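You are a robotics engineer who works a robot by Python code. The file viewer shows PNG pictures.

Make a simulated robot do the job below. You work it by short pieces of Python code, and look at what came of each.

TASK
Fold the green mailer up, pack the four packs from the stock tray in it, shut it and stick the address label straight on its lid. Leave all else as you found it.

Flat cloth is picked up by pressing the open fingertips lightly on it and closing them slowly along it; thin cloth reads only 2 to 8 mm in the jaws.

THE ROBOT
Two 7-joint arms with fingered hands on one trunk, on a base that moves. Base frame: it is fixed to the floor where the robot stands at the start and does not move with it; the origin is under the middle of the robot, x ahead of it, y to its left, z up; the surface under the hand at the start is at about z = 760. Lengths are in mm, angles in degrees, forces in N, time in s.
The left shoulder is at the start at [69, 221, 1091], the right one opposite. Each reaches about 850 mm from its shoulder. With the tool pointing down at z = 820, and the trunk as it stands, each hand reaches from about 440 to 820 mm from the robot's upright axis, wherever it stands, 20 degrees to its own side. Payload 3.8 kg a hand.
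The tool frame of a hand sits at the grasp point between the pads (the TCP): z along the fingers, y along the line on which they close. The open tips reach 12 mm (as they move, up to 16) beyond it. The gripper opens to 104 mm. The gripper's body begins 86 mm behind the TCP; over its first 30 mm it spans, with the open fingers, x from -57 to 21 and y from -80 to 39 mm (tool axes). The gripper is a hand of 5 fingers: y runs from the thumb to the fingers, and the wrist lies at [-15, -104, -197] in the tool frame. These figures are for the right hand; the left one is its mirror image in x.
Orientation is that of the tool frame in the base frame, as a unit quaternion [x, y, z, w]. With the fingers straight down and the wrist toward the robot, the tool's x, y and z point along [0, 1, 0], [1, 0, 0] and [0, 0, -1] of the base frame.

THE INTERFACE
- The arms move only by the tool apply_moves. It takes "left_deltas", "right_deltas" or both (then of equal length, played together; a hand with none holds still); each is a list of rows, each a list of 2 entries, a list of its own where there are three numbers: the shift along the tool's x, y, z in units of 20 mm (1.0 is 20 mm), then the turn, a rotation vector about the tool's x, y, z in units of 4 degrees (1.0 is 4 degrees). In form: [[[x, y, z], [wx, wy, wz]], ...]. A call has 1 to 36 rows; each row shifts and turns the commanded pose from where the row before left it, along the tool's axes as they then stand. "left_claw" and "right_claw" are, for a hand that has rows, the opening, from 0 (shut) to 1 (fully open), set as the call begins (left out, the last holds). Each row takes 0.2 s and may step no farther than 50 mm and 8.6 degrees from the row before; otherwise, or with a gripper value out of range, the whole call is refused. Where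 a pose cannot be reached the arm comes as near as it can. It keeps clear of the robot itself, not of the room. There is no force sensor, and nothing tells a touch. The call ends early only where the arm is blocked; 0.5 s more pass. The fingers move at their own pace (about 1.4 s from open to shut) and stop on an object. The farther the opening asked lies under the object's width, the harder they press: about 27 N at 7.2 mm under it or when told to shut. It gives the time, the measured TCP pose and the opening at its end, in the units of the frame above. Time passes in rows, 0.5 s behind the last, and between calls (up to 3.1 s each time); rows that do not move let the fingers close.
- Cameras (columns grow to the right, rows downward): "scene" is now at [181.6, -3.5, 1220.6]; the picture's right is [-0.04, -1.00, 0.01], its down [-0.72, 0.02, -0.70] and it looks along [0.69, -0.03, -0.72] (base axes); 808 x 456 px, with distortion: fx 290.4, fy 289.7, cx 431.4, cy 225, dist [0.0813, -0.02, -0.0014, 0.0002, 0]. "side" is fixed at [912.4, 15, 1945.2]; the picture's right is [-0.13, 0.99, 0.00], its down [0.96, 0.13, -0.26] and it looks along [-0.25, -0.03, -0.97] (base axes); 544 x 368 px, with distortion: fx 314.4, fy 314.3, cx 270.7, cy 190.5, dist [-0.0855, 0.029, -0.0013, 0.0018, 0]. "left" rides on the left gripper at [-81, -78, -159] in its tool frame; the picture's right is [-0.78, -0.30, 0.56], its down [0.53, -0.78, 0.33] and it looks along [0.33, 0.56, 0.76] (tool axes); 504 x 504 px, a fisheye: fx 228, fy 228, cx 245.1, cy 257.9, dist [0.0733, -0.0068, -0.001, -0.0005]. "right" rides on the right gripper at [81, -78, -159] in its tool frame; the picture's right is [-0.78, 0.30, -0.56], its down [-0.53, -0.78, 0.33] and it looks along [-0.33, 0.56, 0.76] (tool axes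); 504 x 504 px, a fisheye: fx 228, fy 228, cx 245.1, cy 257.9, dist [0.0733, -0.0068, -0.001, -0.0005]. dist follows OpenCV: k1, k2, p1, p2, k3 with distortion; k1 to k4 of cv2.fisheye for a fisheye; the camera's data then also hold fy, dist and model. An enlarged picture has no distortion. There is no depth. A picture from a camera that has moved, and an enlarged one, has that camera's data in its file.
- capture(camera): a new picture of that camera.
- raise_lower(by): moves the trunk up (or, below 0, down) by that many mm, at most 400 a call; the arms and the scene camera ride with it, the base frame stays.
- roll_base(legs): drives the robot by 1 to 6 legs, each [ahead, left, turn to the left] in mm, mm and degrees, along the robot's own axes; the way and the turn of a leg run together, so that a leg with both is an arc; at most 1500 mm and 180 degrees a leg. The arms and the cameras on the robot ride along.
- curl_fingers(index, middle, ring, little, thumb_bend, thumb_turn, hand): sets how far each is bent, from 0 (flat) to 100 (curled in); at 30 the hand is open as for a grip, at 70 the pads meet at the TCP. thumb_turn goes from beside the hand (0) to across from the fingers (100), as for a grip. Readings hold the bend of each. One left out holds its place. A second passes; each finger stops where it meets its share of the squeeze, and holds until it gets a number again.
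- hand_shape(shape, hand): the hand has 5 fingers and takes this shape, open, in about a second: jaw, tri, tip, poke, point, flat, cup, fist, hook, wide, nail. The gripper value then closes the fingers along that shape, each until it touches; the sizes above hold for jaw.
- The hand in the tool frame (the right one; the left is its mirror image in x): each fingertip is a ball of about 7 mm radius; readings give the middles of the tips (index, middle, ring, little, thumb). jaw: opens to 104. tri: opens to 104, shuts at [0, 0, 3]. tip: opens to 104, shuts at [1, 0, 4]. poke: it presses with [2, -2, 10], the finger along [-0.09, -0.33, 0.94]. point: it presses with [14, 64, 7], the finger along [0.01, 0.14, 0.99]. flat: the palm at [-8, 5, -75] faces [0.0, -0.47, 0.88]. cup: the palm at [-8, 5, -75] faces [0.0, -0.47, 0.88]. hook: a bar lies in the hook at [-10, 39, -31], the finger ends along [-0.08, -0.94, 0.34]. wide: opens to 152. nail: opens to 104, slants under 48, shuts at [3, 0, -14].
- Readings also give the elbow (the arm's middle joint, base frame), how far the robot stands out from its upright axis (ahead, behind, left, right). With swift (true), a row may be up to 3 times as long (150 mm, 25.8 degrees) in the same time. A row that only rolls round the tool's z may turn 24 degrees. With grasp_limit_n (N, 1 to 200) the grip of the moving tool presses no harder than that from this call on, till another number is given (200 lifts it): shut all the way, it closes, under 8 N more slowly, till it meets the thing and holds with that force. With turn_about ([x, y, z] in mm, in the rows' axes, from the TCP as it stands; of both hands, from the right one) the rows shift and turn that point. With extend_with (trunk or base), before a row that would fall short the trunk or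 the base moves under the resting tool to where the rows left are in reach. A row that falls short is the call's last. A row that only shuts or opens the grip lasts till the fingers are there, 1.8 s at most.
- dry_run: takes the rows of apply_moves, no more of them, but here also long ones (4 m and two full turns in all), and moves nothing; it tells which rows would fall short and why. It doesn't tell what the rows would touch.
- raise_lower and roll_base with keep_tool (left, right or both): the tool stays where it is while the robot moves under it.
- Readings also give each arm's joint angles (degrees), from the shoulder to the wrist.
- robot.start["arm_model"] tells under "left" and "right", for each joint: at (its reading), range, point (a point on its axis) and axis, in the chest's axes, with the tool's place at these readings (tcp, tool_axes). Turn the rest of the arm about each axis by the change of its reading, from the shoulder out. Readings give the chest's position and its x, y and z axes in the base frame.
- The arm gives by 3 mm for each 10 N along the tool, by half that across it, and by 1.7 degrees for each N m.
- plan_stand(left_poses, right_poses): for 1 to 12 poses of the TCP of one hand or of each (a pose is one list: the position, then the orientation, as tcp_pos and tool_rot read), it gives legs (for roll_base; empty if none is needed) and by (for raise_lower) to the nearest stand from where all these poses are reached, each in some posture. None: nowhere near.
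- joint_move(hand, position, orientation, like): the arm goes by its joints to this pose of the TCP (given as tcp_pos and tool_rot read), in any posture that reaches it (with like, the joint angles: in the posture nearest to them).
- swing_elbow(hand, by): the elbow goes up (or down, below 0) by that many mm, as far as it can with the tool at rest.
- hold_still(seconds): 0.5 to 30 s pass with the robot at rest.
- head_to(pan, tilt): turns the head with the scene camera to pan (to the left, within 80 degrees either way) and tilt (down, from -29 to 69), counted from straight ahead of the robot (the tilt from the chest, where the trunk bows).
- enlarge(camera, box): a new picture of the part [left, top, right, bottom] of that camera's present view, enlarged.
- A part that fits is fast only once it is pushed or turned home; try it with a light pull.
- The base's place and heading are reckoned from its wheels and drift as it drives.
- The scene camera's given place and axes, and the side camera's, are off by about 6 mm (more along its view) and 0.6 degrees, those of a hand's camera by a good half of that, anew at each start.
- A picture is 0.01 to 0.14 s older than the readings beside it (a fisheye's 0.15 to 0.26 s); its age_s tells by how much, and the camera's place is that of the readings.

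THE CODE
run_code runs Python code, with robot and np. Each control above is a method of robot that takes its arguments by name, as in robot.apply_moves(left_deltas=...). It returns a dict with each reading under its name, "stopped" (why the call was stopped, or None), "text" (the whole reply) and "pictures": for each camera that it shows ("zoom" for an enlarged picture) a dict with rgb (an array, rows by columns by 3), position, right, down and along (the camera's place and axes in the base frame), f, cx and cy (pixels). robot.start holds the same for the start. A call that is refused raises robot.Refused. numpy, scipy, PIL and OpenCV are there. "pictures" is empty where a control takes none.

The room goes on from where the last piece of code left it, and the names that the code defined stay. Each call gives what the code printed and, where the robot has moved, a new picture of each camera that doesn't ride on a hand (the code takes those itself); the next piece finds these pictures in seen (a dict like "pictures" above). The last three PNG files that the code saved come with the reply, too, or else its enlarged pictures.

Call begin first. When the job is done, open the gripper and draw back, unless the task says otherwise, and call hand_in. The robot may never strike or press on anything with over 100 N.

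Request:
begin()

```text
The code runs in /workdir/runs/start0.
clock: 0.0
left_tcp_pos: [483.0, 324.9, 1002.4]
left_tool_rot: [0.707, 0.707, 0.0, 0.0]
left_width: 103.7
left_shape: jaw
left_bend: [30.0, 30.0, 30.0, 30.0, 30.0, 97.0]
left_fingertips: [[-5.7, 57.4, 3.1], [11.2, 59.5, 4.2], [27.9, 59.9, -0.1], [42.9, 57.0, -19.4], [0.7, -58.8, 1.5]]
left_joint angles: [43.7, 55.7, 1.4, 123.0, 58.3, -104.3, 26.9]
left_elbow: [181.0, 461.1, 968.1]
right_tcp_pos: [546.6, -40.9, 971.4]
right_tool_rot: [0.707, 0.707, 0.0, 0.0]
right_width: 103.6
right_shape: jaw
right_bend: [30.0, 30.0, 30.0, 30.0, 30.0, 97.0]
right_fingertips: [[6.2, 57.9, 3.1], [-11.1, 58.4, 3.4], [-28.2, 59.1, 0.2], [-43.1, 56.3, -18.2], [0.0, -58.9, 2.3]]
right_joint angles: [90.0, 29.4, -64.1, 107.4, -130.3, 98.8, -115.1]
right_elbow: [333.5, -340.7, 1047.2]
trunk travel left (down, up): [-175.0, 281.0]
robot x, y, heading: [-1.7, 1.8, -0.1]
stands out: [623.0, 316.0, 542.0, 411.0]
chest position: [29.6, 0.1, 1099.7]
chest axes: [[0.9785, 0.0, -0.2062], [0.0, 1.0, -0.0001], [0.2062, 0.0001, 0.9785]]
head pan, tilt: [-2.2, 34.1]
at 0 s; pictures: scene, side
```

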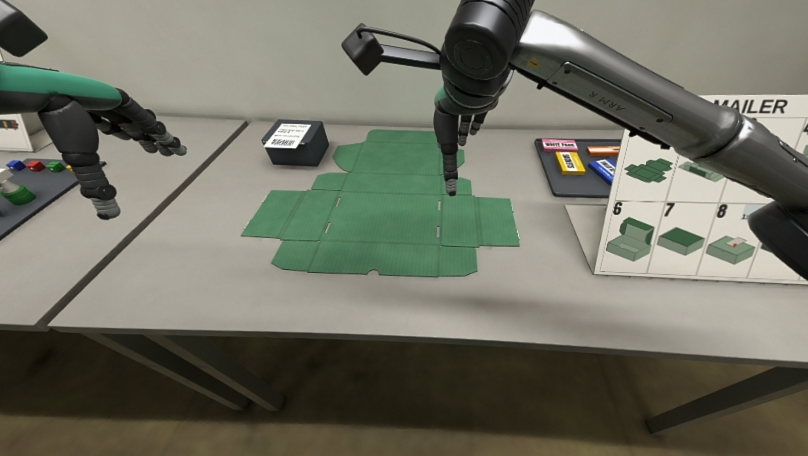

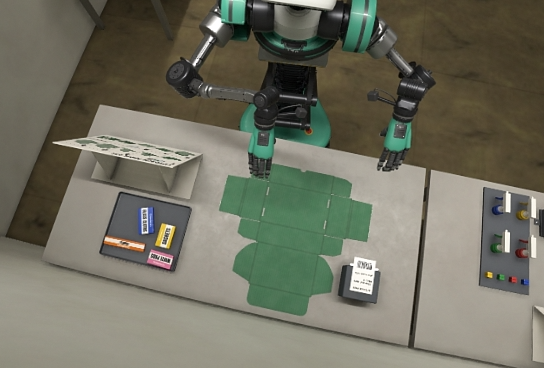

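```python
import numpy as np, json
from PIL import Image
print({k:(v if k not in('pictures',) else list(v)) for k,v in robot.start.items() if k!='text'})
r=robot.enlarge(camera='scene',box=[560,80,808,300]); Image.fromarray(r['pictures']['zoom']['rgb']).save('a.png'); print(r['text'])
r=robot.enlarge(camera='scene',box=[230,100,540,290]); Image.fromarray(r['pictures']['zoom']['rgb']).save('b.png')
r=robot.enlarge(camera='side',box=[200,150,400,330]); Image.fromarray(r['pictures']['zoom']['rgb']).save('c.png')
print({k:v for k,v in r['pictures']['zoom'].items() if k!='rgb'})
```

```text
{'stopped': None, 'clock': 0.0, 'left_tcp_pos': [483.0, 324.9, 1002.4], 'left_tool_rot': [0.707, 0.707, 0.0, 0.0], 'left_width': 103.7, 'left_shape': 'jaw', 'left_bend': [30.0, 30.0, 30.0, 30.0, 30.0, 97.0], 'left_fingertips': [[-5.7, 57.4, 3.1], [11.2, 59.5, 4.2], [27.9, 59.9, -0.1], [42.9, 57.0, -19.4], [0.7, -58.8, 1.5]], 'left_joint angles': [43.7, 55.7, 1.4, 123.0, 58.3, -104.3, 26.9], 'left_elbow': [181.0, 461.1, 968.1], 'right_tcp_pos': [546.6, -40.9, 971.4], 'right_tool_rot': [0.707, 0.707, 0.0, 0.0], 'right_width': 103.6, 'right_shape': 'jaw', 'right_bend': [30.0, 30.0, 30.0, 30.0, 30.0, 97.0], 'right_fingertips': [[6.2, 57.9, 3.1], [-11.1, 58.4, 3.4], [-28.2, 59.1, 0.2], [-43.1, 56.3, -18.2], [0.0, -58.9, 2.3]], 'right_joint angles': [90.0, 29.4, -64.1, 107.4, -130.3, 98.8, -115.1], 'right_elbow': [333.5, -340.7, 1047.2], 'trunk travel left (down, up)': [-175.0, 281.0], 'robot x, y, heading': [-1.7, 1.8, -0.1], 'stands out': [623.0, 316.0, 542.0, 411.0], 'chest position': [29.6, 0.1, 1099.7], 'chest axes': [[0.9785, 0.0, -0.2062], [0.0, 1.0, -0.0001], [0.2062, 0.0001, 0.9785]], 'head pan, tilt': [-2.2, 34.1], 'pictures': ['scene', 'right', 'left', 'side'], 'arm_model': {'left':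 {'at': [43.69, 55.72, 1.36, 123.01, 58.33, -104.26, 26.95], 'range': [[-66.0, 170.0], [-23.0, 147.0], [-147.0, 147.0], [2.0, 144.0], [-164.0, 164.0], [-115.0, 115.0], [-172.0, 172.0]], 'point': [[39.6, 152.0, 0.2], [39.6, 221.0, 0.2], [73.7, 293.4, -35.4], [174.2, 462.7, -97.8], [235.5, 437.4, -11.2], [320.8, 339.4, 170.1], [362.3, 339.4, 133.9]], 'axis': [[0.0, -1.0, -0.0001], [0.7229, 0.0, 0.6909], [-0.3891, -0.8263, 0.4071], [0.5879, -0.563, -0.5809], [-0.3827, 0.439, -0.8129], [-0.2979, -0.8915, -0.3413], [-0.7533, -0.0001, 0.6576]], 'slides': [False, False, False, False, False, False, False], 'tcp': [463.7, 324.4, -1.5], 'tool_axes': [[-0.0002, 1.0, -0.0001], [0.9786, 0.0002, 0.2059], [0.2059, -0.0001, -0.9786]]}, 'right': {'at': [90.05, 29.37, -64.12, 107.37, -130.32, 98.8, -115.12], 'range': [[-66.0, 170.0], [-23.0, 147.0], [-147.0, 147.0], [2.0, 144.0], [-164.0, 164.0], [-115.0, 115.0], [-172.0, 172.0]], 'point': [[39.6, -152.2, 0.2], [39.6, -221.2, 0.2], [116.0, -264.2, 0.3], [307.2, -341.2, 13.4], [352.5, -254.2, 61.0], [388.3, -54.7, 154.0], [429.7, -54.7, 117.8]], 'axis': [[0.0, -1.0, -0.0001], [0.0011, 0.0001, -1.0], [0.8715, -0.4904, 0.0009], [-0.215, -0.3804, 0.8995], [0.1604, 0.8947, 0.4168], [-0.5953, 0.4245, -0.6822], [0.7535, 0.0002, -0.6574]], 'slides': [False, False, False, False, False, False, False], 'tcp': [531.1, -39.6, -17.5], 'tool_axes': [[-0.0001, 1.0, 0.0002], [0.9785, 0.0, 0.2062], [0.2062, 0.0002, -0.9785]]}}}
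2.12 times; it has an f, cx and cy of its own
{'position': array([ 912.4,   15. , 1945.2]), 'right': array([-0.1317,  0.9913,  0.    ]), 'down': array([ 0.9581,  0.1273, -0.2568]), 'along': array([-0.2546, -0.0338, -0.9665]), 'f': 631.5, 'cx': 211.3, 'cy': 82.3, 'age_s': 0.051}
at 0 s; pictures: a.png, b.png, c.png
```

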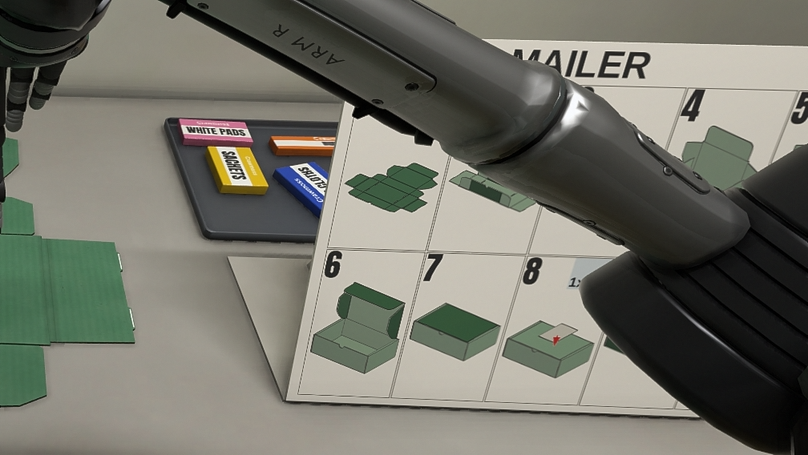

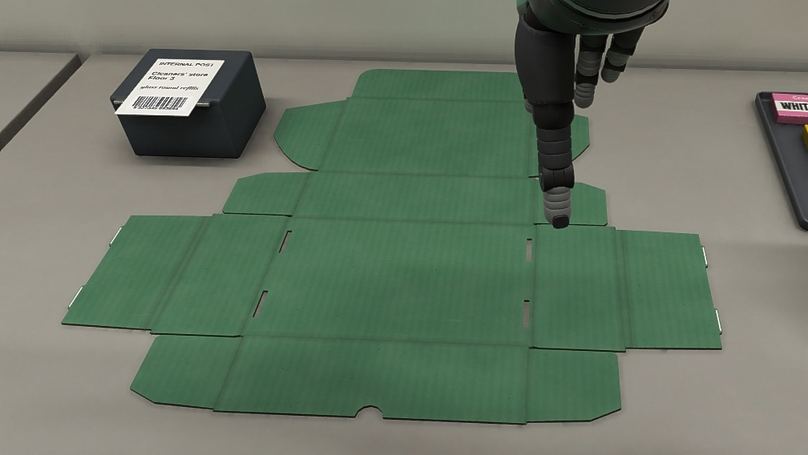

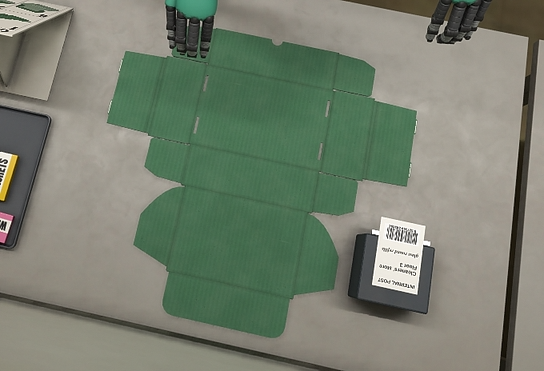

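```python
import cv2
from scipy.spatial.transform import Rotation as Rot
np.set_printoptions(precision=1,suppress=True,linewidth=160)
S=dict(robot.start)
def upd(r):
    for k,v in r.items():
        if k not in('pictures','text'): S[k]=v
    return r
def pose(h):
    return np.array(S[h+'_tcp_pos'],float), Rot.from_quat(S[h+'_tool_rot']).as_matrix()
def save(p,name):
    Image.fromarray(p['rgb']).save(name)
def cap(cam,name=None):
    r=robot.capture(camera=cam); p=r['pictures'][cam]
    if name: save(p,name)
    return p
def zoom(cam,box,name=None):
    r=robot.enlarge(camera=cam,box=[int(b) for b in box]); p=r['pictures']['zoom']
    if name: save(p,name)
    return p
p=cap('right','a.png'); print({k:v for k,v in p.items() if k!='rgb'})
p=cap('left','b.png')
p=cap('scene'); print({k:v for k,v in p.items() if k!='rgb'})
print([m for m in dir(robot) if not m.startswith('_')])
```

```text
{'position': array([ 468.8,   41.4, 1131.2]), 'right': array([ 0.3, -0.8,  0.6]), 'down': array([-0.8, -0.5, -0.3]), 'along': array([ 0.6, -0.3, -0.8]), 'f': 228.0, 'cx': 245.1, 'cy': 257.9, 'fy': 228.0, 'dist': array([ 0.1, -0. , -0. , -0. ]), 'model': 'fisheye', 'age_s': 0.159}
{'position': array([ 181.6,   -3.5, 1220.6]), 'right': array([-0., -1.,  0.]), 'down': array([-0.7,  0. , -0.7]), 'along': array([ 0.7, -0. , -0.7]), 'f': 290.4, 'cx': 431.4, 'cy': 225.0, 'fy': 289.7, 'dist': array([ 0.1, -0. , -0. ,  0. ,  0. ]), 'model': 'radial', 'age_s': 0.048}
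['Refused', 'start']
at 0 s; pictures: a.png, b.png
```

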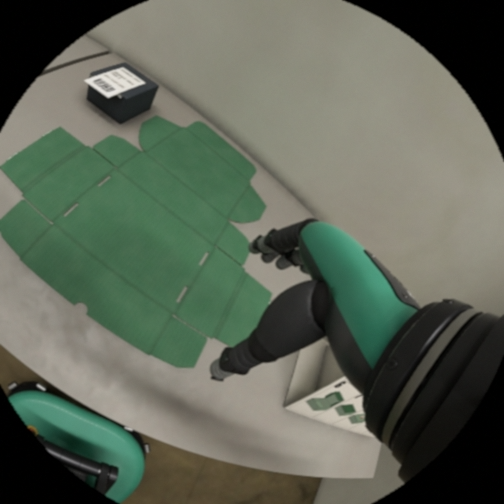

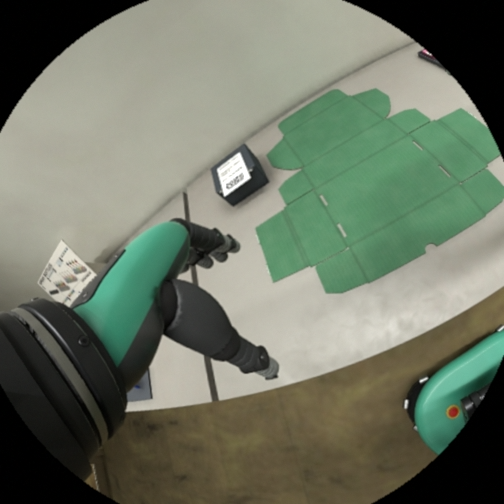

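```python
np.set_printoptions(precision=2,suppress=True,linewidth=160)
def ray(p,uv):
    u,v=uv
    if 'dist' in p and p.get('model'):
        K=np.array([[p['f'],0,p['cx']],[0,p.get('fy',p['f']),p['cy']],[0,0,1]])
        pt=np.array([[[u,v]]],float)
        if p['model']=='fisheye': x,y=cv2.fisheye.undistortPoints(pt,K,np.array(p['dist'],float))[0,0]
        else: x,y=cv2.undistortPointsIter(pt,K,np.array(p['dist'],float),None,None,(3,50,1e-9))[0,0]
    else:
        x=(u-p['cx'])/p['f']; y=(v-p['cy'])/p.get('fy',p['f'])
    d=np.array(p['right'])*x+np.array(p['down'])*y+np.array(p['along'])
    return np.array(p['position'],float), d/np.linalg.norm(d)
def bp(p,uv,z=760.):
    o,d=ray(p,uv); return o+d*(z-o[2])/d[2]
def proj(p,P):
    P=np.atleast_2d(np.array(P,float))-p['position']
    C=np.stack([P@p['right'],P@p['down'],P@p['along']],1)
    K=np.array([[p['f'],0,p['cx']],[0,p.get('fy',p['f']),p['cy']],[0,0,1]])
    if 'dist' in p and p.get('model'):
        if p['model']=='fisheye':
            rr=np.hypot(C[:,0],C[:,1])+1e-9; th=np.arctan2(rr,C[:,2]); k=p['dist']
            td=th*(1+k[0]*th**2+k[1]*th**4+k[2]*th**6+k[3]*th**8)
            return np.stack([K[0,0]*td*C[:,0]/rr+K[0,2],K[1,1]*td*C[:,1]/rr+K[1,2]],1)
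        return cv2.projectPoints(C,np.zeros(3),np.zeros(3),K,np.array(p['dist'],float))[0][:,0]
    return np.stack([K[0,0]*C[:,0]/C[:,2]+K[0,2],K[1,1]*C[:,1]/C[:,2]+K[1,2]],1)
def tri(*obs):
    A=np.zeros((3,3));b=np.zeros(3);rs=[]
    for p,uv in obs:
        o,d=ray(p,uv);M=np.eye(3)-np.outer(d,d);A+=M;b+=M@o;rs.append((o,M))
    X=np.linalg.solve(A,b)
    return X,[round(float(np.linalg.norm(M@(X-o))),1) for o,M in rs]
sc=cap('scene'); sd=cap('side')
print('card bl',tri((sc,(594,274)),(sd,(200,153))), bp(sc,(594,274)))
print('card top', tri((sc,(632,95)),(sd,(165,168))))
for n,a,b in [('fl tab',(241,236),(371,205)),('fr',(520,246),(228,175)),('notch',(374,270),(303,173))]:
    print(n,tri((sc,a),(sd,b)),bp(sc,a),bp(sd,b))
print(bp(sc,(50,326)),bp(sc,(808,362)),bp(sc,(248,121)),bp(sc,(600,131)))
zoom('side',[40,110,220,290],'a.png')
```

```text
card bl (array([ 486.25, -325.  ,  764.81]), [5.1, 5.1]) [ 489.9  -322.61  760.  ]
card top (array([ 646.02, -345.78, 1025.69]), [8.1, 8.1])
fl tab (array([606.58, 367.64, 760.08]), [0.7, 0.7]) [606.62 368.46 760.  ] [606.87 367.03 760.  ]
fr (array([ 559.89, -202.56,  761.58]), [0.3, 0.3]) [ 561.18 -203.6   760.  ] [ 559.51 -202.51  760.  ]
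notch (array([511.69,  90.71, 758.23]), [0.3, 0.3]) [510.44  90.02 760.  ] [512.23  90.92 760.  ]
[426.05 572.28 760.  ] [ 332.66 -558.52  760.  ] [1103.06  540.15  760.  ] [1016.94 -561.98  760.  ]
at 0 s; pictures: a.png
```

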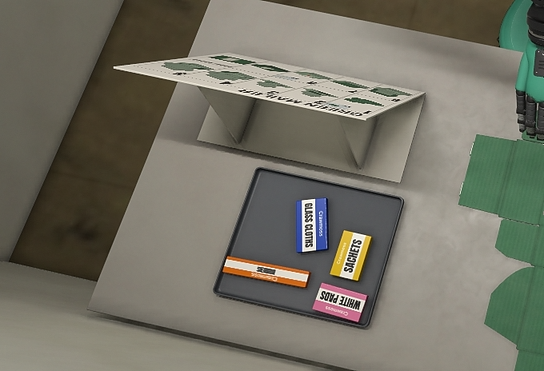

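```python
r=upd(robot.swing_elbow(hand='right',by=-150)); print(r['text'])
r=upd(robot.head_to(pan=-48,tilt=20)); 
p=r['pictures']['scene']
```

```text
clock: 1.4
left_tcp_pos: [482.8, 324.8, 1002.6]
left_tool_rot: [0.707, 0.707, -0.001, -0.001]
left_width: 103.7
left_shape: jaw
left_bend: [30.0, 30.0, 30.0, 30.0, 30.0, 97.0]
left_fingertips: [[-5.7, 57.4, 3.1], [11.2, 59.5, 4.2], [27.9, 59.9, -0.1], [42.9, 57.0, -19.4], [0.7, -58.8, 1.5]]
left_joint angles: [43.7, 55.7, 1.4, 123.0, 58.4, -104.3, 27.0]
left_elbow: [181.0, 461.1, 968.1]
right_tcp_pos: [545.7, -40.3, 971.7]
right_tool_rot: [0.707, 0.707, 0.0, -0.001]
right_width: 103.6
right_shape: jaw
right_bend: [30.0, 30.0, 30.0, 30.0, 30.0, 97.0]
right_fingertips: [[6.2, 57.9, 3.1], [-11.1, 58.4, 3.4], [-28.2, 59.1, 0.2], [-43.1, 56.3, -18.2], [0.0, -58.9, 2.3]]
right_joint angles: [64.1, 7.8, -34.2, 107.5, -163.5, 115.2, -140.7]
right_elbow: [313.2, -244.7, 931.0]
right hand out of reach, approached as far as the arm can: row 1
trunk travel left (down, up): [-175.0, 281.0]
robot x, y, heading: [-1.7, 1.8, -0.1]
stands out: [622.0, 316.0, 542.0, 309.0]
chest position: [29.7, -0.1, 1099.7]
chest axes: [[0.9785, 0.0, -0.2064], [0.0001, 1.0, 0.0001], [0.2064, -0.0001, 0.9785]]
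head pan, tilt: [-2.2, 34.1]
Traceback (most recent call last):
  File "code4", line 4, in <module>
    p=r['pictures']['scene']
      ~~~~~~~~~~~~~^^^^^^^^^
KeyError: 'scene'
at 3 s; pictures: scene, side
```

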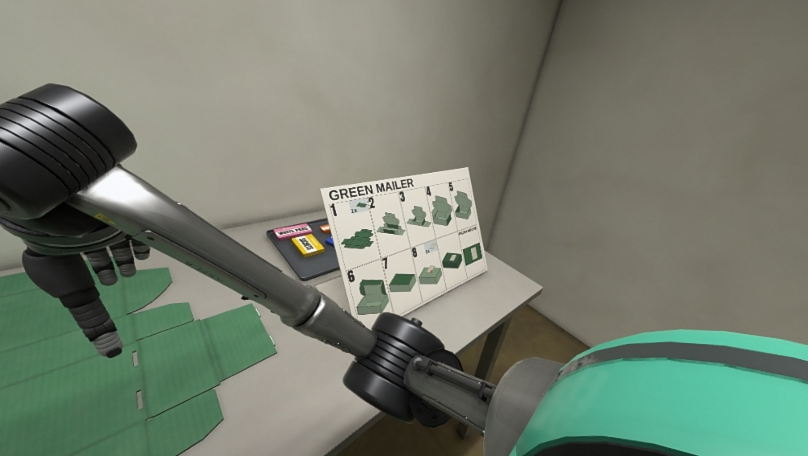

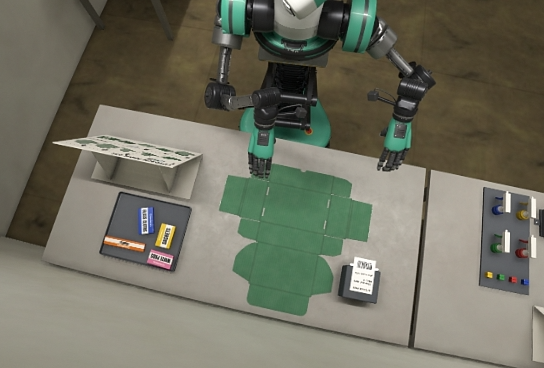

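```python
zoom('scene',[315,160,495,320],'a.png')
z1=zoom('scene',[325,185,435,265],'b.png')
z2=zoom('scene',[400,175,490,235],'c.png')
```

```text
at 3 s; pictures: a.png, b.png, c.png
```

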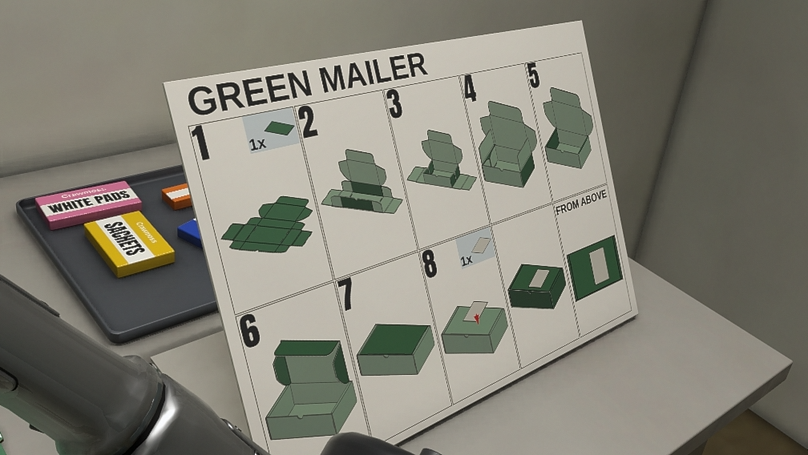

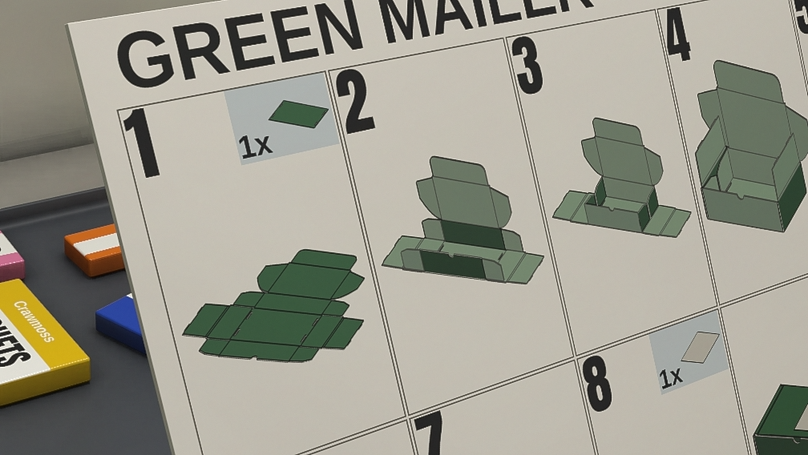

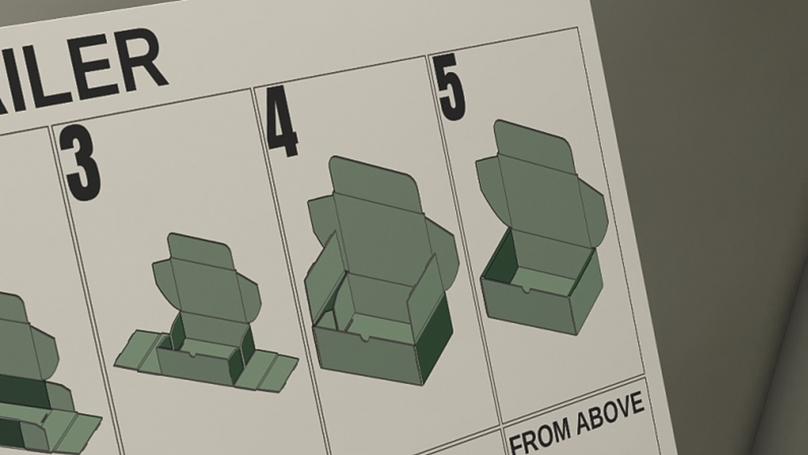

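```python
zoom('scene',[345,255,425,318],'a.png')
z1=zoom('scene',[410,222,490,292],'b.png')
r=upd(robot.head_to(pan=10,tilt=36))
zoom('scene',[250,100,620,320],'c.png')
```

```text
at 5 s; pictures: scene, side, a.png, b.png, c.png
```

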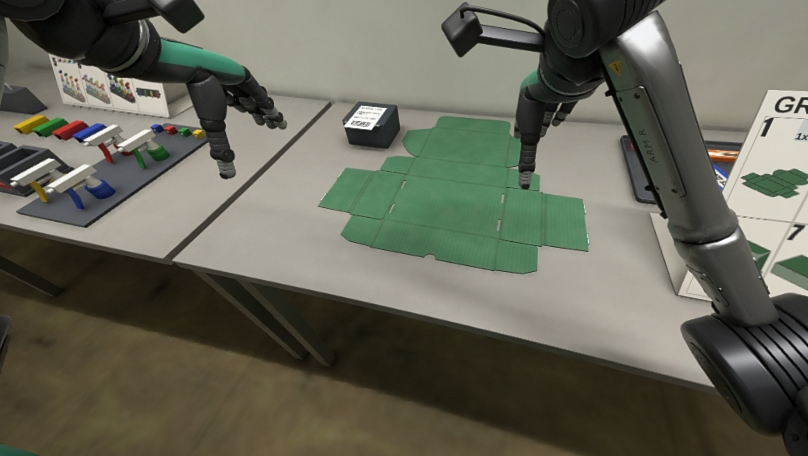

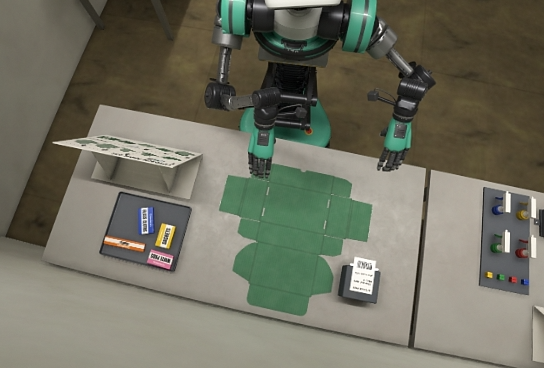

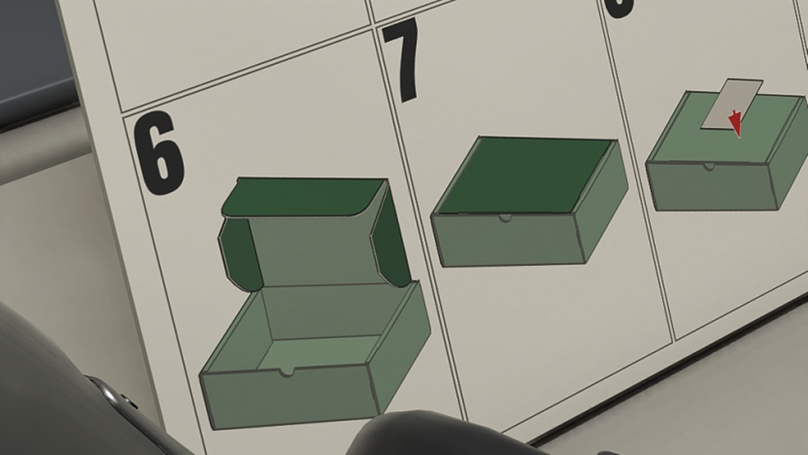

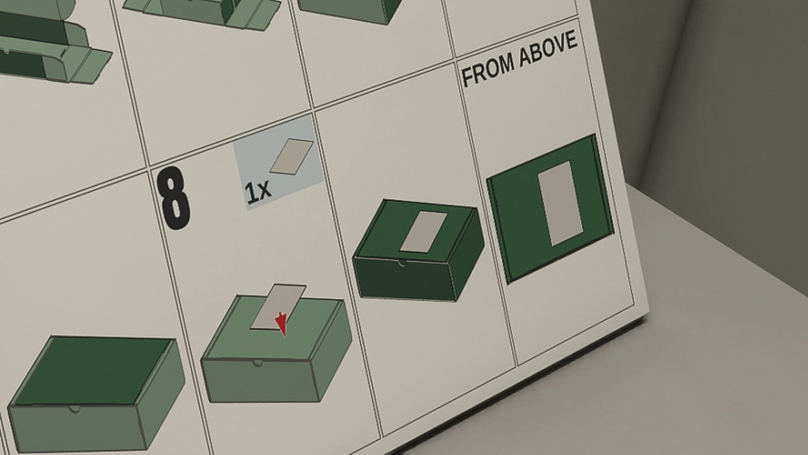

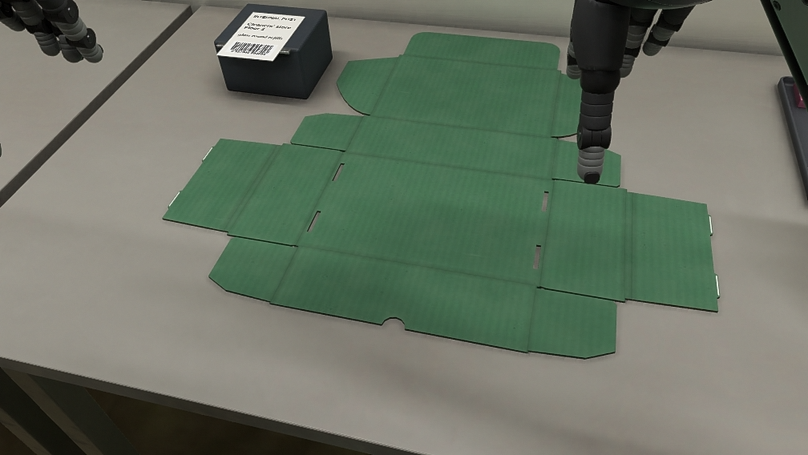

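```python
def ortho(p,x0,x1,y0,y1,z=761.,s=1.6,grid=50,name=None,Tm=None):
    # image: up = +x, left = +y
    H=int((x1-x0)*s);W=int((y1-y0)*s)
    X=x1-(np.arange(H)+.5)/s;Y=y1-(np.arange(W)+.5)/s
    XX,YY=np.meshgrid(X,Y,indexing='ij')
    P=np.stack([XX.ravel(),YY.ravel(),np.full(XX.size,z)],1)
    if Tm is not None: P=P@Tm[:3,:3].T+Tm[:3,3]
    uv=proj(p,P).reshape(H,W,2).astype(np.float32)
    im=cv2.remap(np.ascontiguousarray(p['rgb']),uv[...,0],uv[...,1],cv2.INTER_CUBIC)
    if grid:
        for x in np.arange(np.ceil(x0/grid)*grid,x1,grid):
            r=int((x1-x)*s); cv2.line(im,(0,r),(12,r),(255,255,0),1); cv2.putText(im,'%d'%x,(14,r+4),0,0.4,(255,255,0),1)
            for y in np.arange(np.ceil(y0/grid)*grid,y1,grid):
                cv2.circle(im,(int((y1-y)*s),r),1,(255,0,0),-1)
        for y in np.arange(np.ceil(y0/grid)*grid,y1,grid):
            c=int((y1-y)*s); cv2.line(im,(c,0),(c,12),(255,255,0),1); cv2.putText(im,'%d'%y,(c-12,24),0,0.4,(255,255,0),1)
    if name: Image.fromarray(im).save(name)
    return im
zs=zoom('side',[205,160,385,325])
ortho(zs,480,1050,-230,400,name='a.png')
zc=zoom('scene',[300,100,610,290])
ortho(zc,480,1050,-230,400,name='b.png')
```

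```text
at 5 s; pictures: a.png, b.png
```

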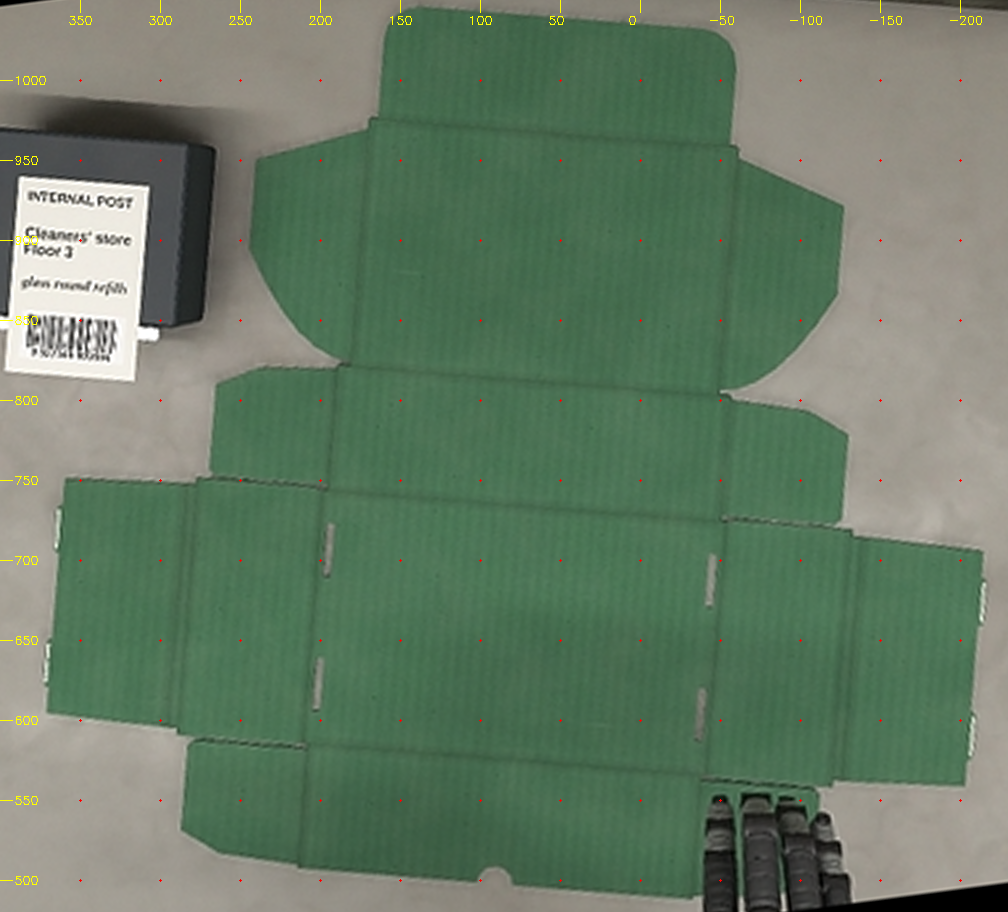

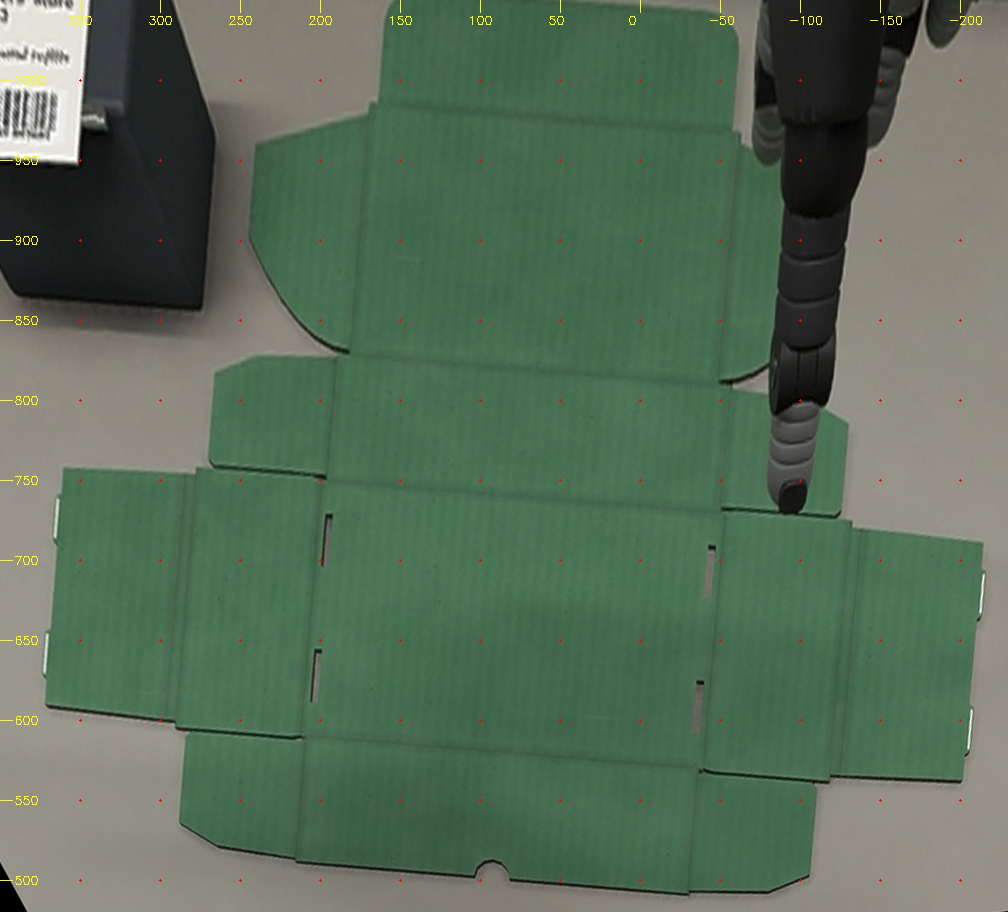

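```python
zoom('scene',[310,165,420,255],'a.png')
zoom('scene',[490,180,610,285],'b.png')
zoom('scene',[325,90,445,165],'c.png')
```

```text
at 5 s; pictures: a.png, b.png, c.png
```

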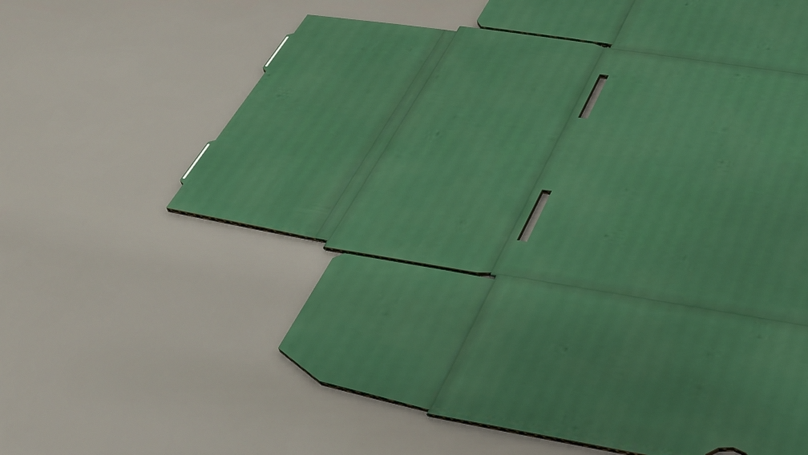

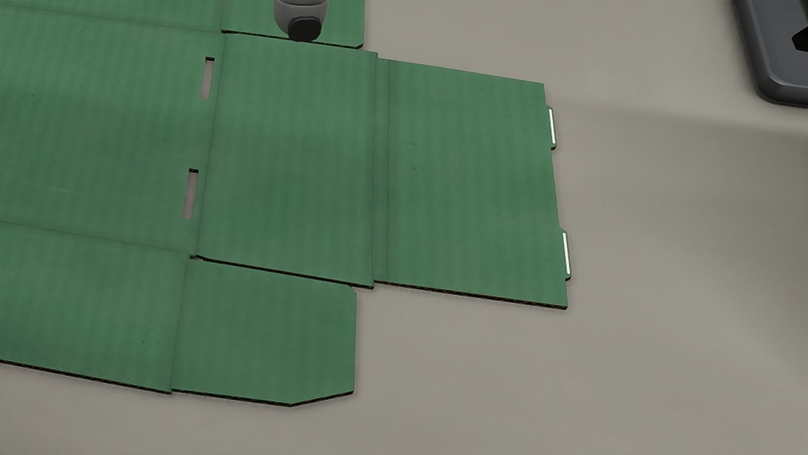

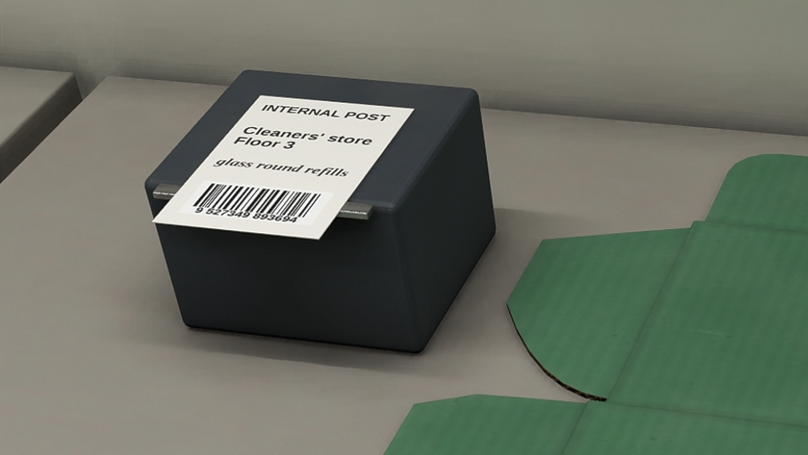

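```python
from scipy.spatial.transform import Slerp
from scipy.optimize import least_squares
CMD={}
def sync(h=None):
    for k in ([h] if h else ['left','right']): CMD[k]=pose(k)
sync()
RD=np.array([[0,1,0],[1,0,0],[0,0,-1.]])
def rx(a): return Rot.from_euler('x',a,degrees=True).as_matrix()
def ry(a): return Rot.from_euler('y',a,degrees=True).as_matrix()
def rz(a): return Rot.from_euler('z',a,degrees=True).as_matrix()
def quat(R): return [float(x) for x in Rot.from_matrix(R).as_quat()]
def ang(R1,R2): return float(np.degrees(Rot.from_matrix(R1.T@R2).magnitude()))
def interp(a,b,n,pt=None):
    pt=np.zeros(3) if pt is None else np.array(pt,float)
    sl=Slerp([0,1],Rot.from_matrix([a[1],b[1]])); A=a[0]+a[1]@pt; B=b[0]+b[1]@pt
    out=[]
    for t in np.arange(1,n+1)/n:
        R=sl(t).as_matrix(); out.append((A+(B-A)*t-R@pt,R))
    return out
def nsteps(a,b,step,astep): return max(1,int(np.ceil(max(np.linalg.norm(np.array(b[0])-a[0])/step,ang(a[1],b[1])/astep)-1e-6)))
def torows(a,path):
    rows=[]
    for b in path:
        d=a[1].T@(b[0]-a[0]); w=np.degrees(Rot.from_matrix(a[1].T@b[1]).as_rotvec())
        rows.append([[float(x) for x in d/20],[float(x) for x in w/4]]); a=b
    return rows
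def dense(starts,ways,step=25,astep=6):
    hs=list(ways); n=len(ways[hs[0]]); out={h:[] for h in hs}; cur=dict(starts)
    for i in range(n):
        tg={h:(np.array(ways[h][i][0],float),ways[h][i][1]) for h in hs}
        k=max(nsteps(cur[h],tg[h],step,astep) for h in hs)
        for h in hs: out[h]+=interp(cur[h],tg[h],k); cur[h]=tg[h]
    return out
def notes(r):
    keys=('clock','left_','right_','trunk travel','robot x','stands out','chest','head pan')
    return [l for l in r['text'].split('\n') if not l.startswith(keys)]
def report(hs):
    for h in hs:
        p,R=pose(h); print(h,'at',p,'err',p-CMD[h][0],'aerr %.1f'%ang(R,CMD[h][1]),'w',S[h+'_width'],'q',S[h+'_joint angles'])
def go(left=None,right=None,step=25,astep=6,lc=None,rc=None,quiet=False,**kw):
    ways={h:(w if isinstance(w,list) else [w]) for h,w in(('left',left),('right',right)) if w is not None}
    paths=dense({h:CMD[h] for h in ways},ways,step,astep)
    n=len(next(iter(paths.values())))
    for i in range(0,n,36):
        a=dict(kw)
        for h in ways: a[h+'_deltas']=torows(CMD[h],paths[h][i:i+36])
        if lc is not None and 'left' in ways: a['left_claw']=lc
        if rc is not None and 'right' in ways: a['right_claw']=rc
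        r=upd(robot.apply_moves(**a))
        for h in ways: CMD[h]=paths[h][i:i+36][-1]
        nt=notes(r)
        if r['stopped'] or nt:
            print('NOTE',r['stopped'],nt)
            if r['stopped'] or any('reach' in x or 'short' in x for x in nt):
                report(ways); 
                for h in ways: sync(h)
                return False
    if not quiet: report(ways)
    return True
def dry(left=None,right=None,step=50,astep=8,**kw):
    ways={h:(w if isinstance(w,list) else [w]) for h,w in(('left',left),('right',right)) if w is not None}
    a={h+'_deltas':torows(CMD[h],[(np.array(p,float),R) for p,R in ways[h]]) for h in ways}
    r=robot.dry_run(**a,**kw); print(r['text'])
AM=robot.start['arm_model']
def chest():
    return np.array(S['chest position'],float),np.array(S['chest axes'],float).T
def fk(h,q,ch=None,full=False):
    m=AM[h]; R=np.eye(3); t=np.zeros(3); pts=[]
    for i in range(7):
        a=np.array(m['axis'][i]);a=a/np.linalg.norm(a); p=np.array(m['point'][i])
        pts.append(R@p+t)
        Ri=cv2.Rodrigues(a*np.radians(q[i]-m['at'][i]))[0]
        t=t+R@(p-Ri@p); R=R@Ri
    c,C=ch if ch else chest()
    P=C@(R@np.array(m['tcp'])+t)+c; RR=C@R@np.array(m['tool_axes']).T
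    if full: return P,RR,np.array([C@x+c for x in pts])
    return P,RR
for h in('left','right'): print(fk(h,S[h+'_joint angles']),pose(h))
r=upd(robot.swing_elbow(hand='right',by=110)); sync()
p,R=CMD['right']
go(right=(p+[-40,-60,30],RD))
go(right=(p+[-40,-70,30],RD))
print(fk('right',S['right_joint angles'],full=True))
```

```text
(array([ 482.86,  324.37, 1002.67]), array([[-0.,  1., -0.],
       [ 1.,  0., -0.],
       [-0., -0., -1.]])) (array([ 482.8,  325. , 1002.5]), array([[ 0.,  1., -0.],
       [ 1.,  0.,  0.],
       [ 0., -0., -1.]]))
(array([545.14, -39.4 , 973.19]), array([[-0.,  1.,  0.],
       [ 1.,  0.,  0.],
       [ 0.,  0., -1.]])) (array([545.7, -39.9, 972. ]), array([[ 0.,  1.,  0.],
       [ 1.,  0.,  0.],
       [ 0.,  0., -1.]]))
NOTE None ["right joints allow a turn about the tool's z of: [310.0, -50.0]"]
right at [ 505.4  -98.9 1003.2] err [-1.9  0.   2.3] aerr 0.1 w 103.5 q [88.6, 40.5, -56.3, 119.4, -123.8, 103.4, -116.5]
NOTE None ["right joints allow a turn about the tool's z of: [310.0, -50.0]"]
right at [ 506.5 -110.3 1001.8] err [-0.8 -1.4  0.9] aerr 0.1 w 103.5 q [88.1, 42.4, -55.6, 120.0, -123.1, 102.8, -117.6]
(array([ 506.33, -110.1 , 1002.57]), array([[-0.,  1., -0.],
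       [ 1.,  0., -0.],
       [-0., -0., -1.]]), array([[  70.08, -152.7 , 1090.58],
       [  70.08, -221.7 , 1090.57],
       [ 132.94, -280.82, 1075.09],
       [ 299.52, -400.58, 1051.24],
       [ 351.59, -318.06, 1099.88],
       [ 402.09, -125.24, 1199.89],
       [ 435.11, -125.22, 1155.91]]))
at 8 s; pictures: scene, side
```

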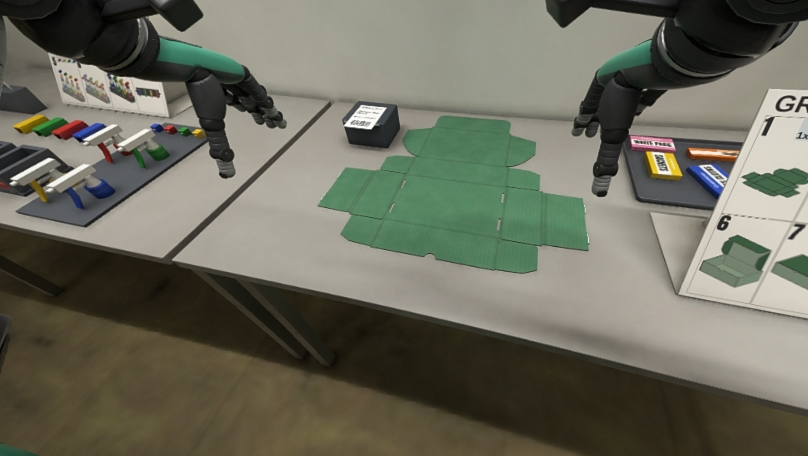

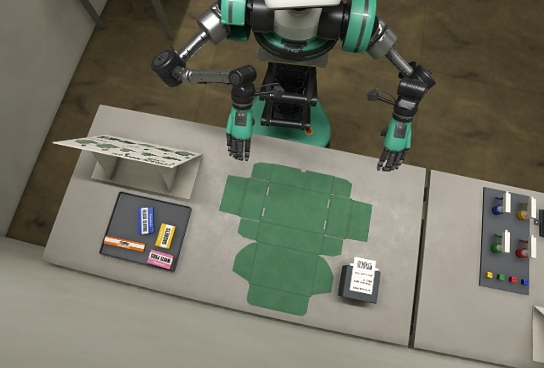

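```python
def notes(r):
    keys=('clock','left_','right_','trunk travel','robot x','stands out','chest','head pan','left joints allow','right joints allow')
    return [l for l in r['text'].split('\n') if not l.startswith(keys)]
def shape(h,s): 
    r=upd(robot.hand_shape(shape=s,hand=h)); 
    if notes(r): print(notes(r))
def claw(h,v,n=1,**kw):
    r=upd(robot.apply_moves(**{h+'_deltas':[[[0,0,0],[0,0,0]]]*n,h+'_claw':v},**kw))
    if notes(r): print(notes(r))
def hinfo(h): print(h,S[h+'_shape'],'w',S[h+'_width'],'bend',S[h+'_bend'],'tips',S[h+'_fingertips'])
def head(pan,tilt): upd(robot.head_to(pan=pan,tilt=tilt))
def zoomat(cam,P,half,name=None,p=None):
    p=p or cap(cam); u,v=proj(p,P)[0]; H,W=p['rgb'].shape[:2]
    hw=half*W/H
    u=np.clip(u,hw,W-hw); v=np.clip(v,half,H-half)
    return zoom(cam,[u-hw,v-half,u+hw,v+half],name)
def tile(ps,name,cols=2):
    ims=[p['rgb'] if isinstance(p,dict) else p for p in ps]
    H=max(i.shape[0] for i in ims);W=max(i.shape[1] for i in ims)
    rows=(len(ims)+cols-1)//cols; out=np.zeros((rows*H,cols*W,3),np.uint8)
    for k,i in enumerate(ims): out[k//cols*H:k//cols*H+i.shape[0],k%cols*W:k%cols*W+i.shape[1]]=i
    Image.fromarray(out).save(name)
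go(right=([470,20,1080],rz(80)@RD))
head(0,15)
ims=[]
shape('right','nail'); hinfo('right'); ims.append(zoomat('scene',[470,0,1120],80))
claw('right',0.42); hinfo('right'); ims.append(zoomat('scene',[470,0,1120],80))
claw('right',0.2); hinfo('right'); ims.append(zoomat('scene',[470,0,1120],80))
claw('right',0.0); hinfo('right'); ims.append(zoomat('scene',[470,0,1120],80))
tile(ims,'a.png')
```

```text
NOTE None ['right hand out of reach, approached as far as the arm can: row 12 (row 12: joint 7 at its end (1 is at the shoulder); short by 12.0 mm and 6.0 degrees)']
right at [ 477.   -10.3 1066.8] err [  7.  -30.3 -13.2] aerr 17.4 w 103.5 q [99.9, 35.4, -58.8, 105.0, -88.2, 82.4, -172.5]
right nail w 97.6 bend [31.0, 92.0, 94.0, 92.0, 33.0, 97.0] tips [[-0.4, 57.7, 2.2], [-9.0, -4.0, -46.5], [-24.2, -7.1, -52.8], [-36.0, -9.2, -54.8], [0.0, -58.9, 2.3]]
right nail w 47.0 bend [64.0, 93.0, 95.0, 96.0, 39.0, 100.0] tips [[0.4, 28.0, -14.0], [-8.8, -3.6, -47.3], [-24.7, -6.6, -54.5], [-37.1, -7.9, -62.6], [0.8, -31.2, -11.9]]
right nail w 20.9 bend [72.0, 93.0, 95.0, 96.0, 50.0, 100.0] tips [[2.9, 17.6, -14.0], [-8.8, -3.6, -47.3], [-24.7, -6.6, -54.5], [-35.9, -7.4, -62.0], [2.4, -18.6, -14.2]]
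right nail w 0.0 bend [76.0, 93.0, 95.0, 96.0, 52.0, 100.0] tips [[4.2, 4.6, -12.9], [-8.8, -3.6, -47.3], [-24.7, -6.6, -54.5], [-35.9, -7.4, -62.0], [2.2, -6.1, -14.1]]
at 18 s; pictures: scene, side, a.png
```

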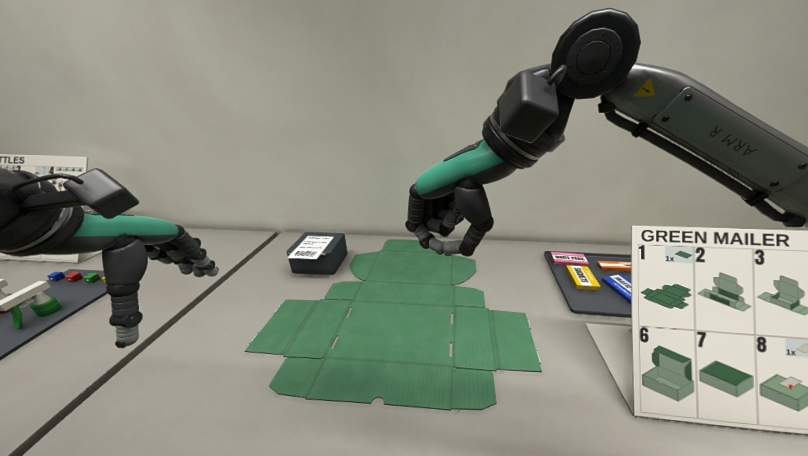

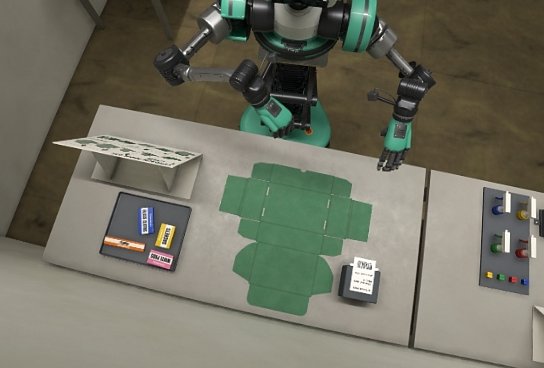

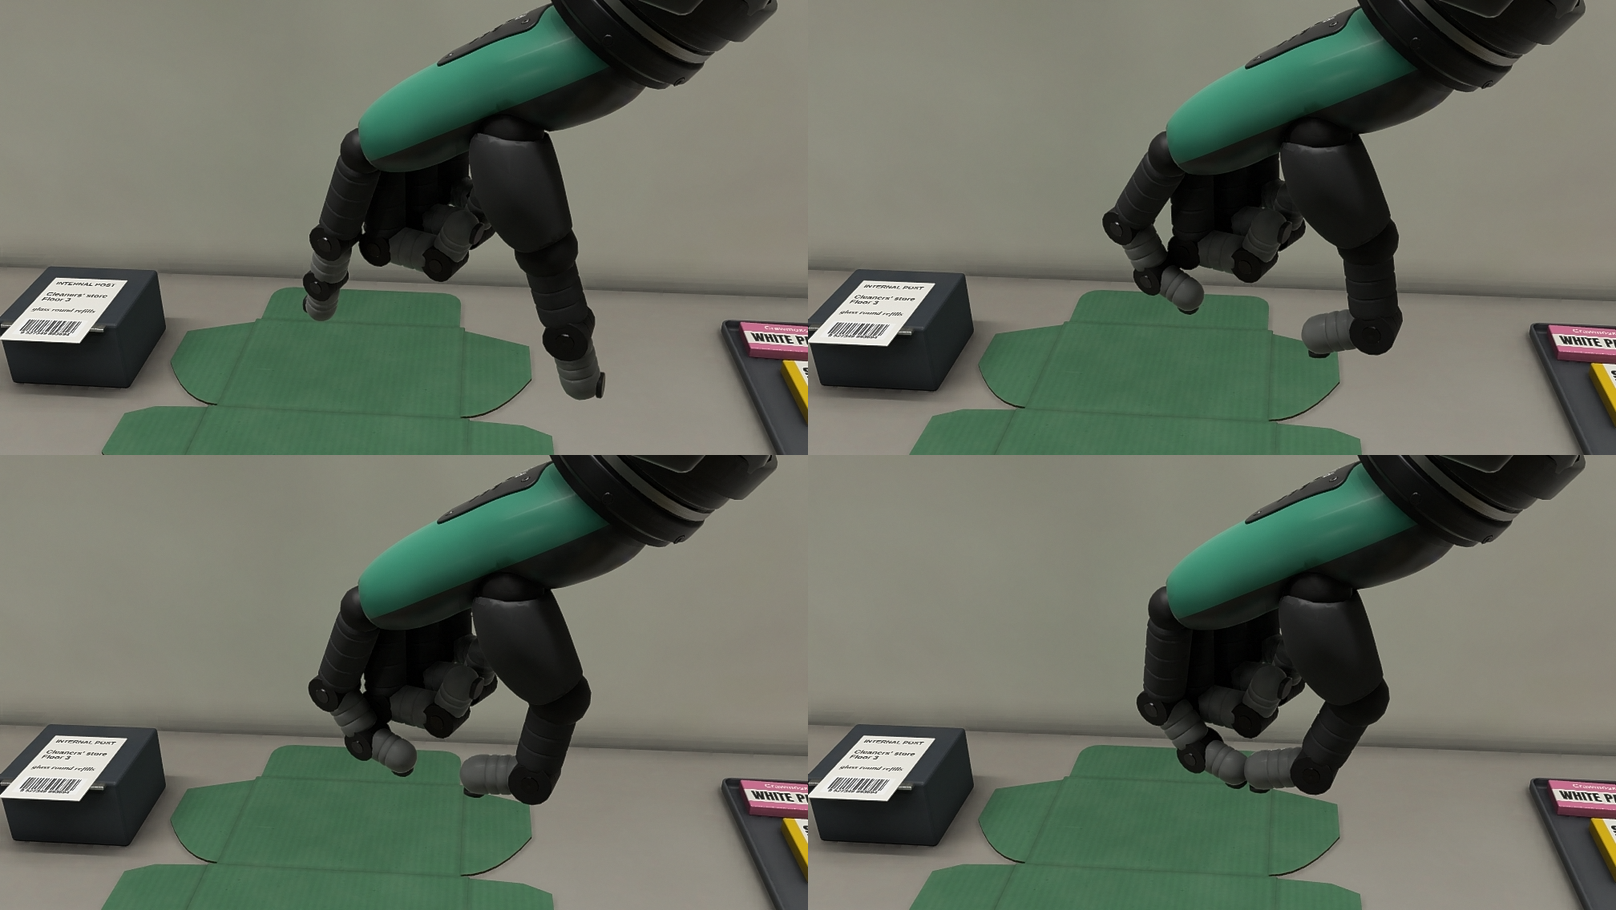

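```python
LIM=np.array(AM['right']['range'])
def ik(h,P,R,q0,ch=None,wreg=0.02,qref=None):
    q0=np.clip(np.array(q0,float),LIM[:,0]+1,LIM[:,1]-1); qr=q0 if qref is None else np.array(qref,float)
    def f(q):
        p,r=fk(h,q,ch)
        return np.concatenate([p-P,np.degrees(cv2.Rodrigues(r.T@R)[0].ravel())*4,wreg*(q-qr)])
    s=least_squares(f,q0,bounds=(LIM[:,0]+.5,LIM[:,1]-.5),max_nfev=60)
    e=f(s.x); return s.x,float(np.linalg.norm(e[:3])),float(np.linalg.norm(e[3:6])/4)
def flip(q):
    q=np.array(q,float); q[4]=(q[4]+360)%360-180; q[5]=-q[5]; q[6]=(q[6]+360)%360-180; return q
def jmove(h,P,R,like=None):
    a=dict(hand=h,position=[float(x) for x in P],orientation=quat(R))
    if like is not None: a['like']=[float(x) for x in like]
    r=upd(robot.joint_move(**a)); CMD[h]=(np.array(P,float),R)
    if notes(r) or r['stopped']: print(r['stopped'],notes(r))
    report([h]); 
P=np.array([450,0,1060.]);R=rz(90)@RD
q,e1,e2=ik('right',P,R,flip(S['right_joint angles'])); print(q,e1,e2)
try: jmove('right',P,R,q)
except robot.Refused as e: print(e)
```

```text
[ 95.95  30.88 -54.89 100.01 103.61 -87.63 -18.73] 0.0022939309677994816 0.0010182209168306817
right at [ 449.7   -0.4 1059.9] err [-0.3 -0.4 -0.1] aerr 0.3 w 0.0 q [98.6, 32.0, -58.0, 99.8, 105.7, -85.5, -19.5]
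at 23 s; pictures: scene, side
```

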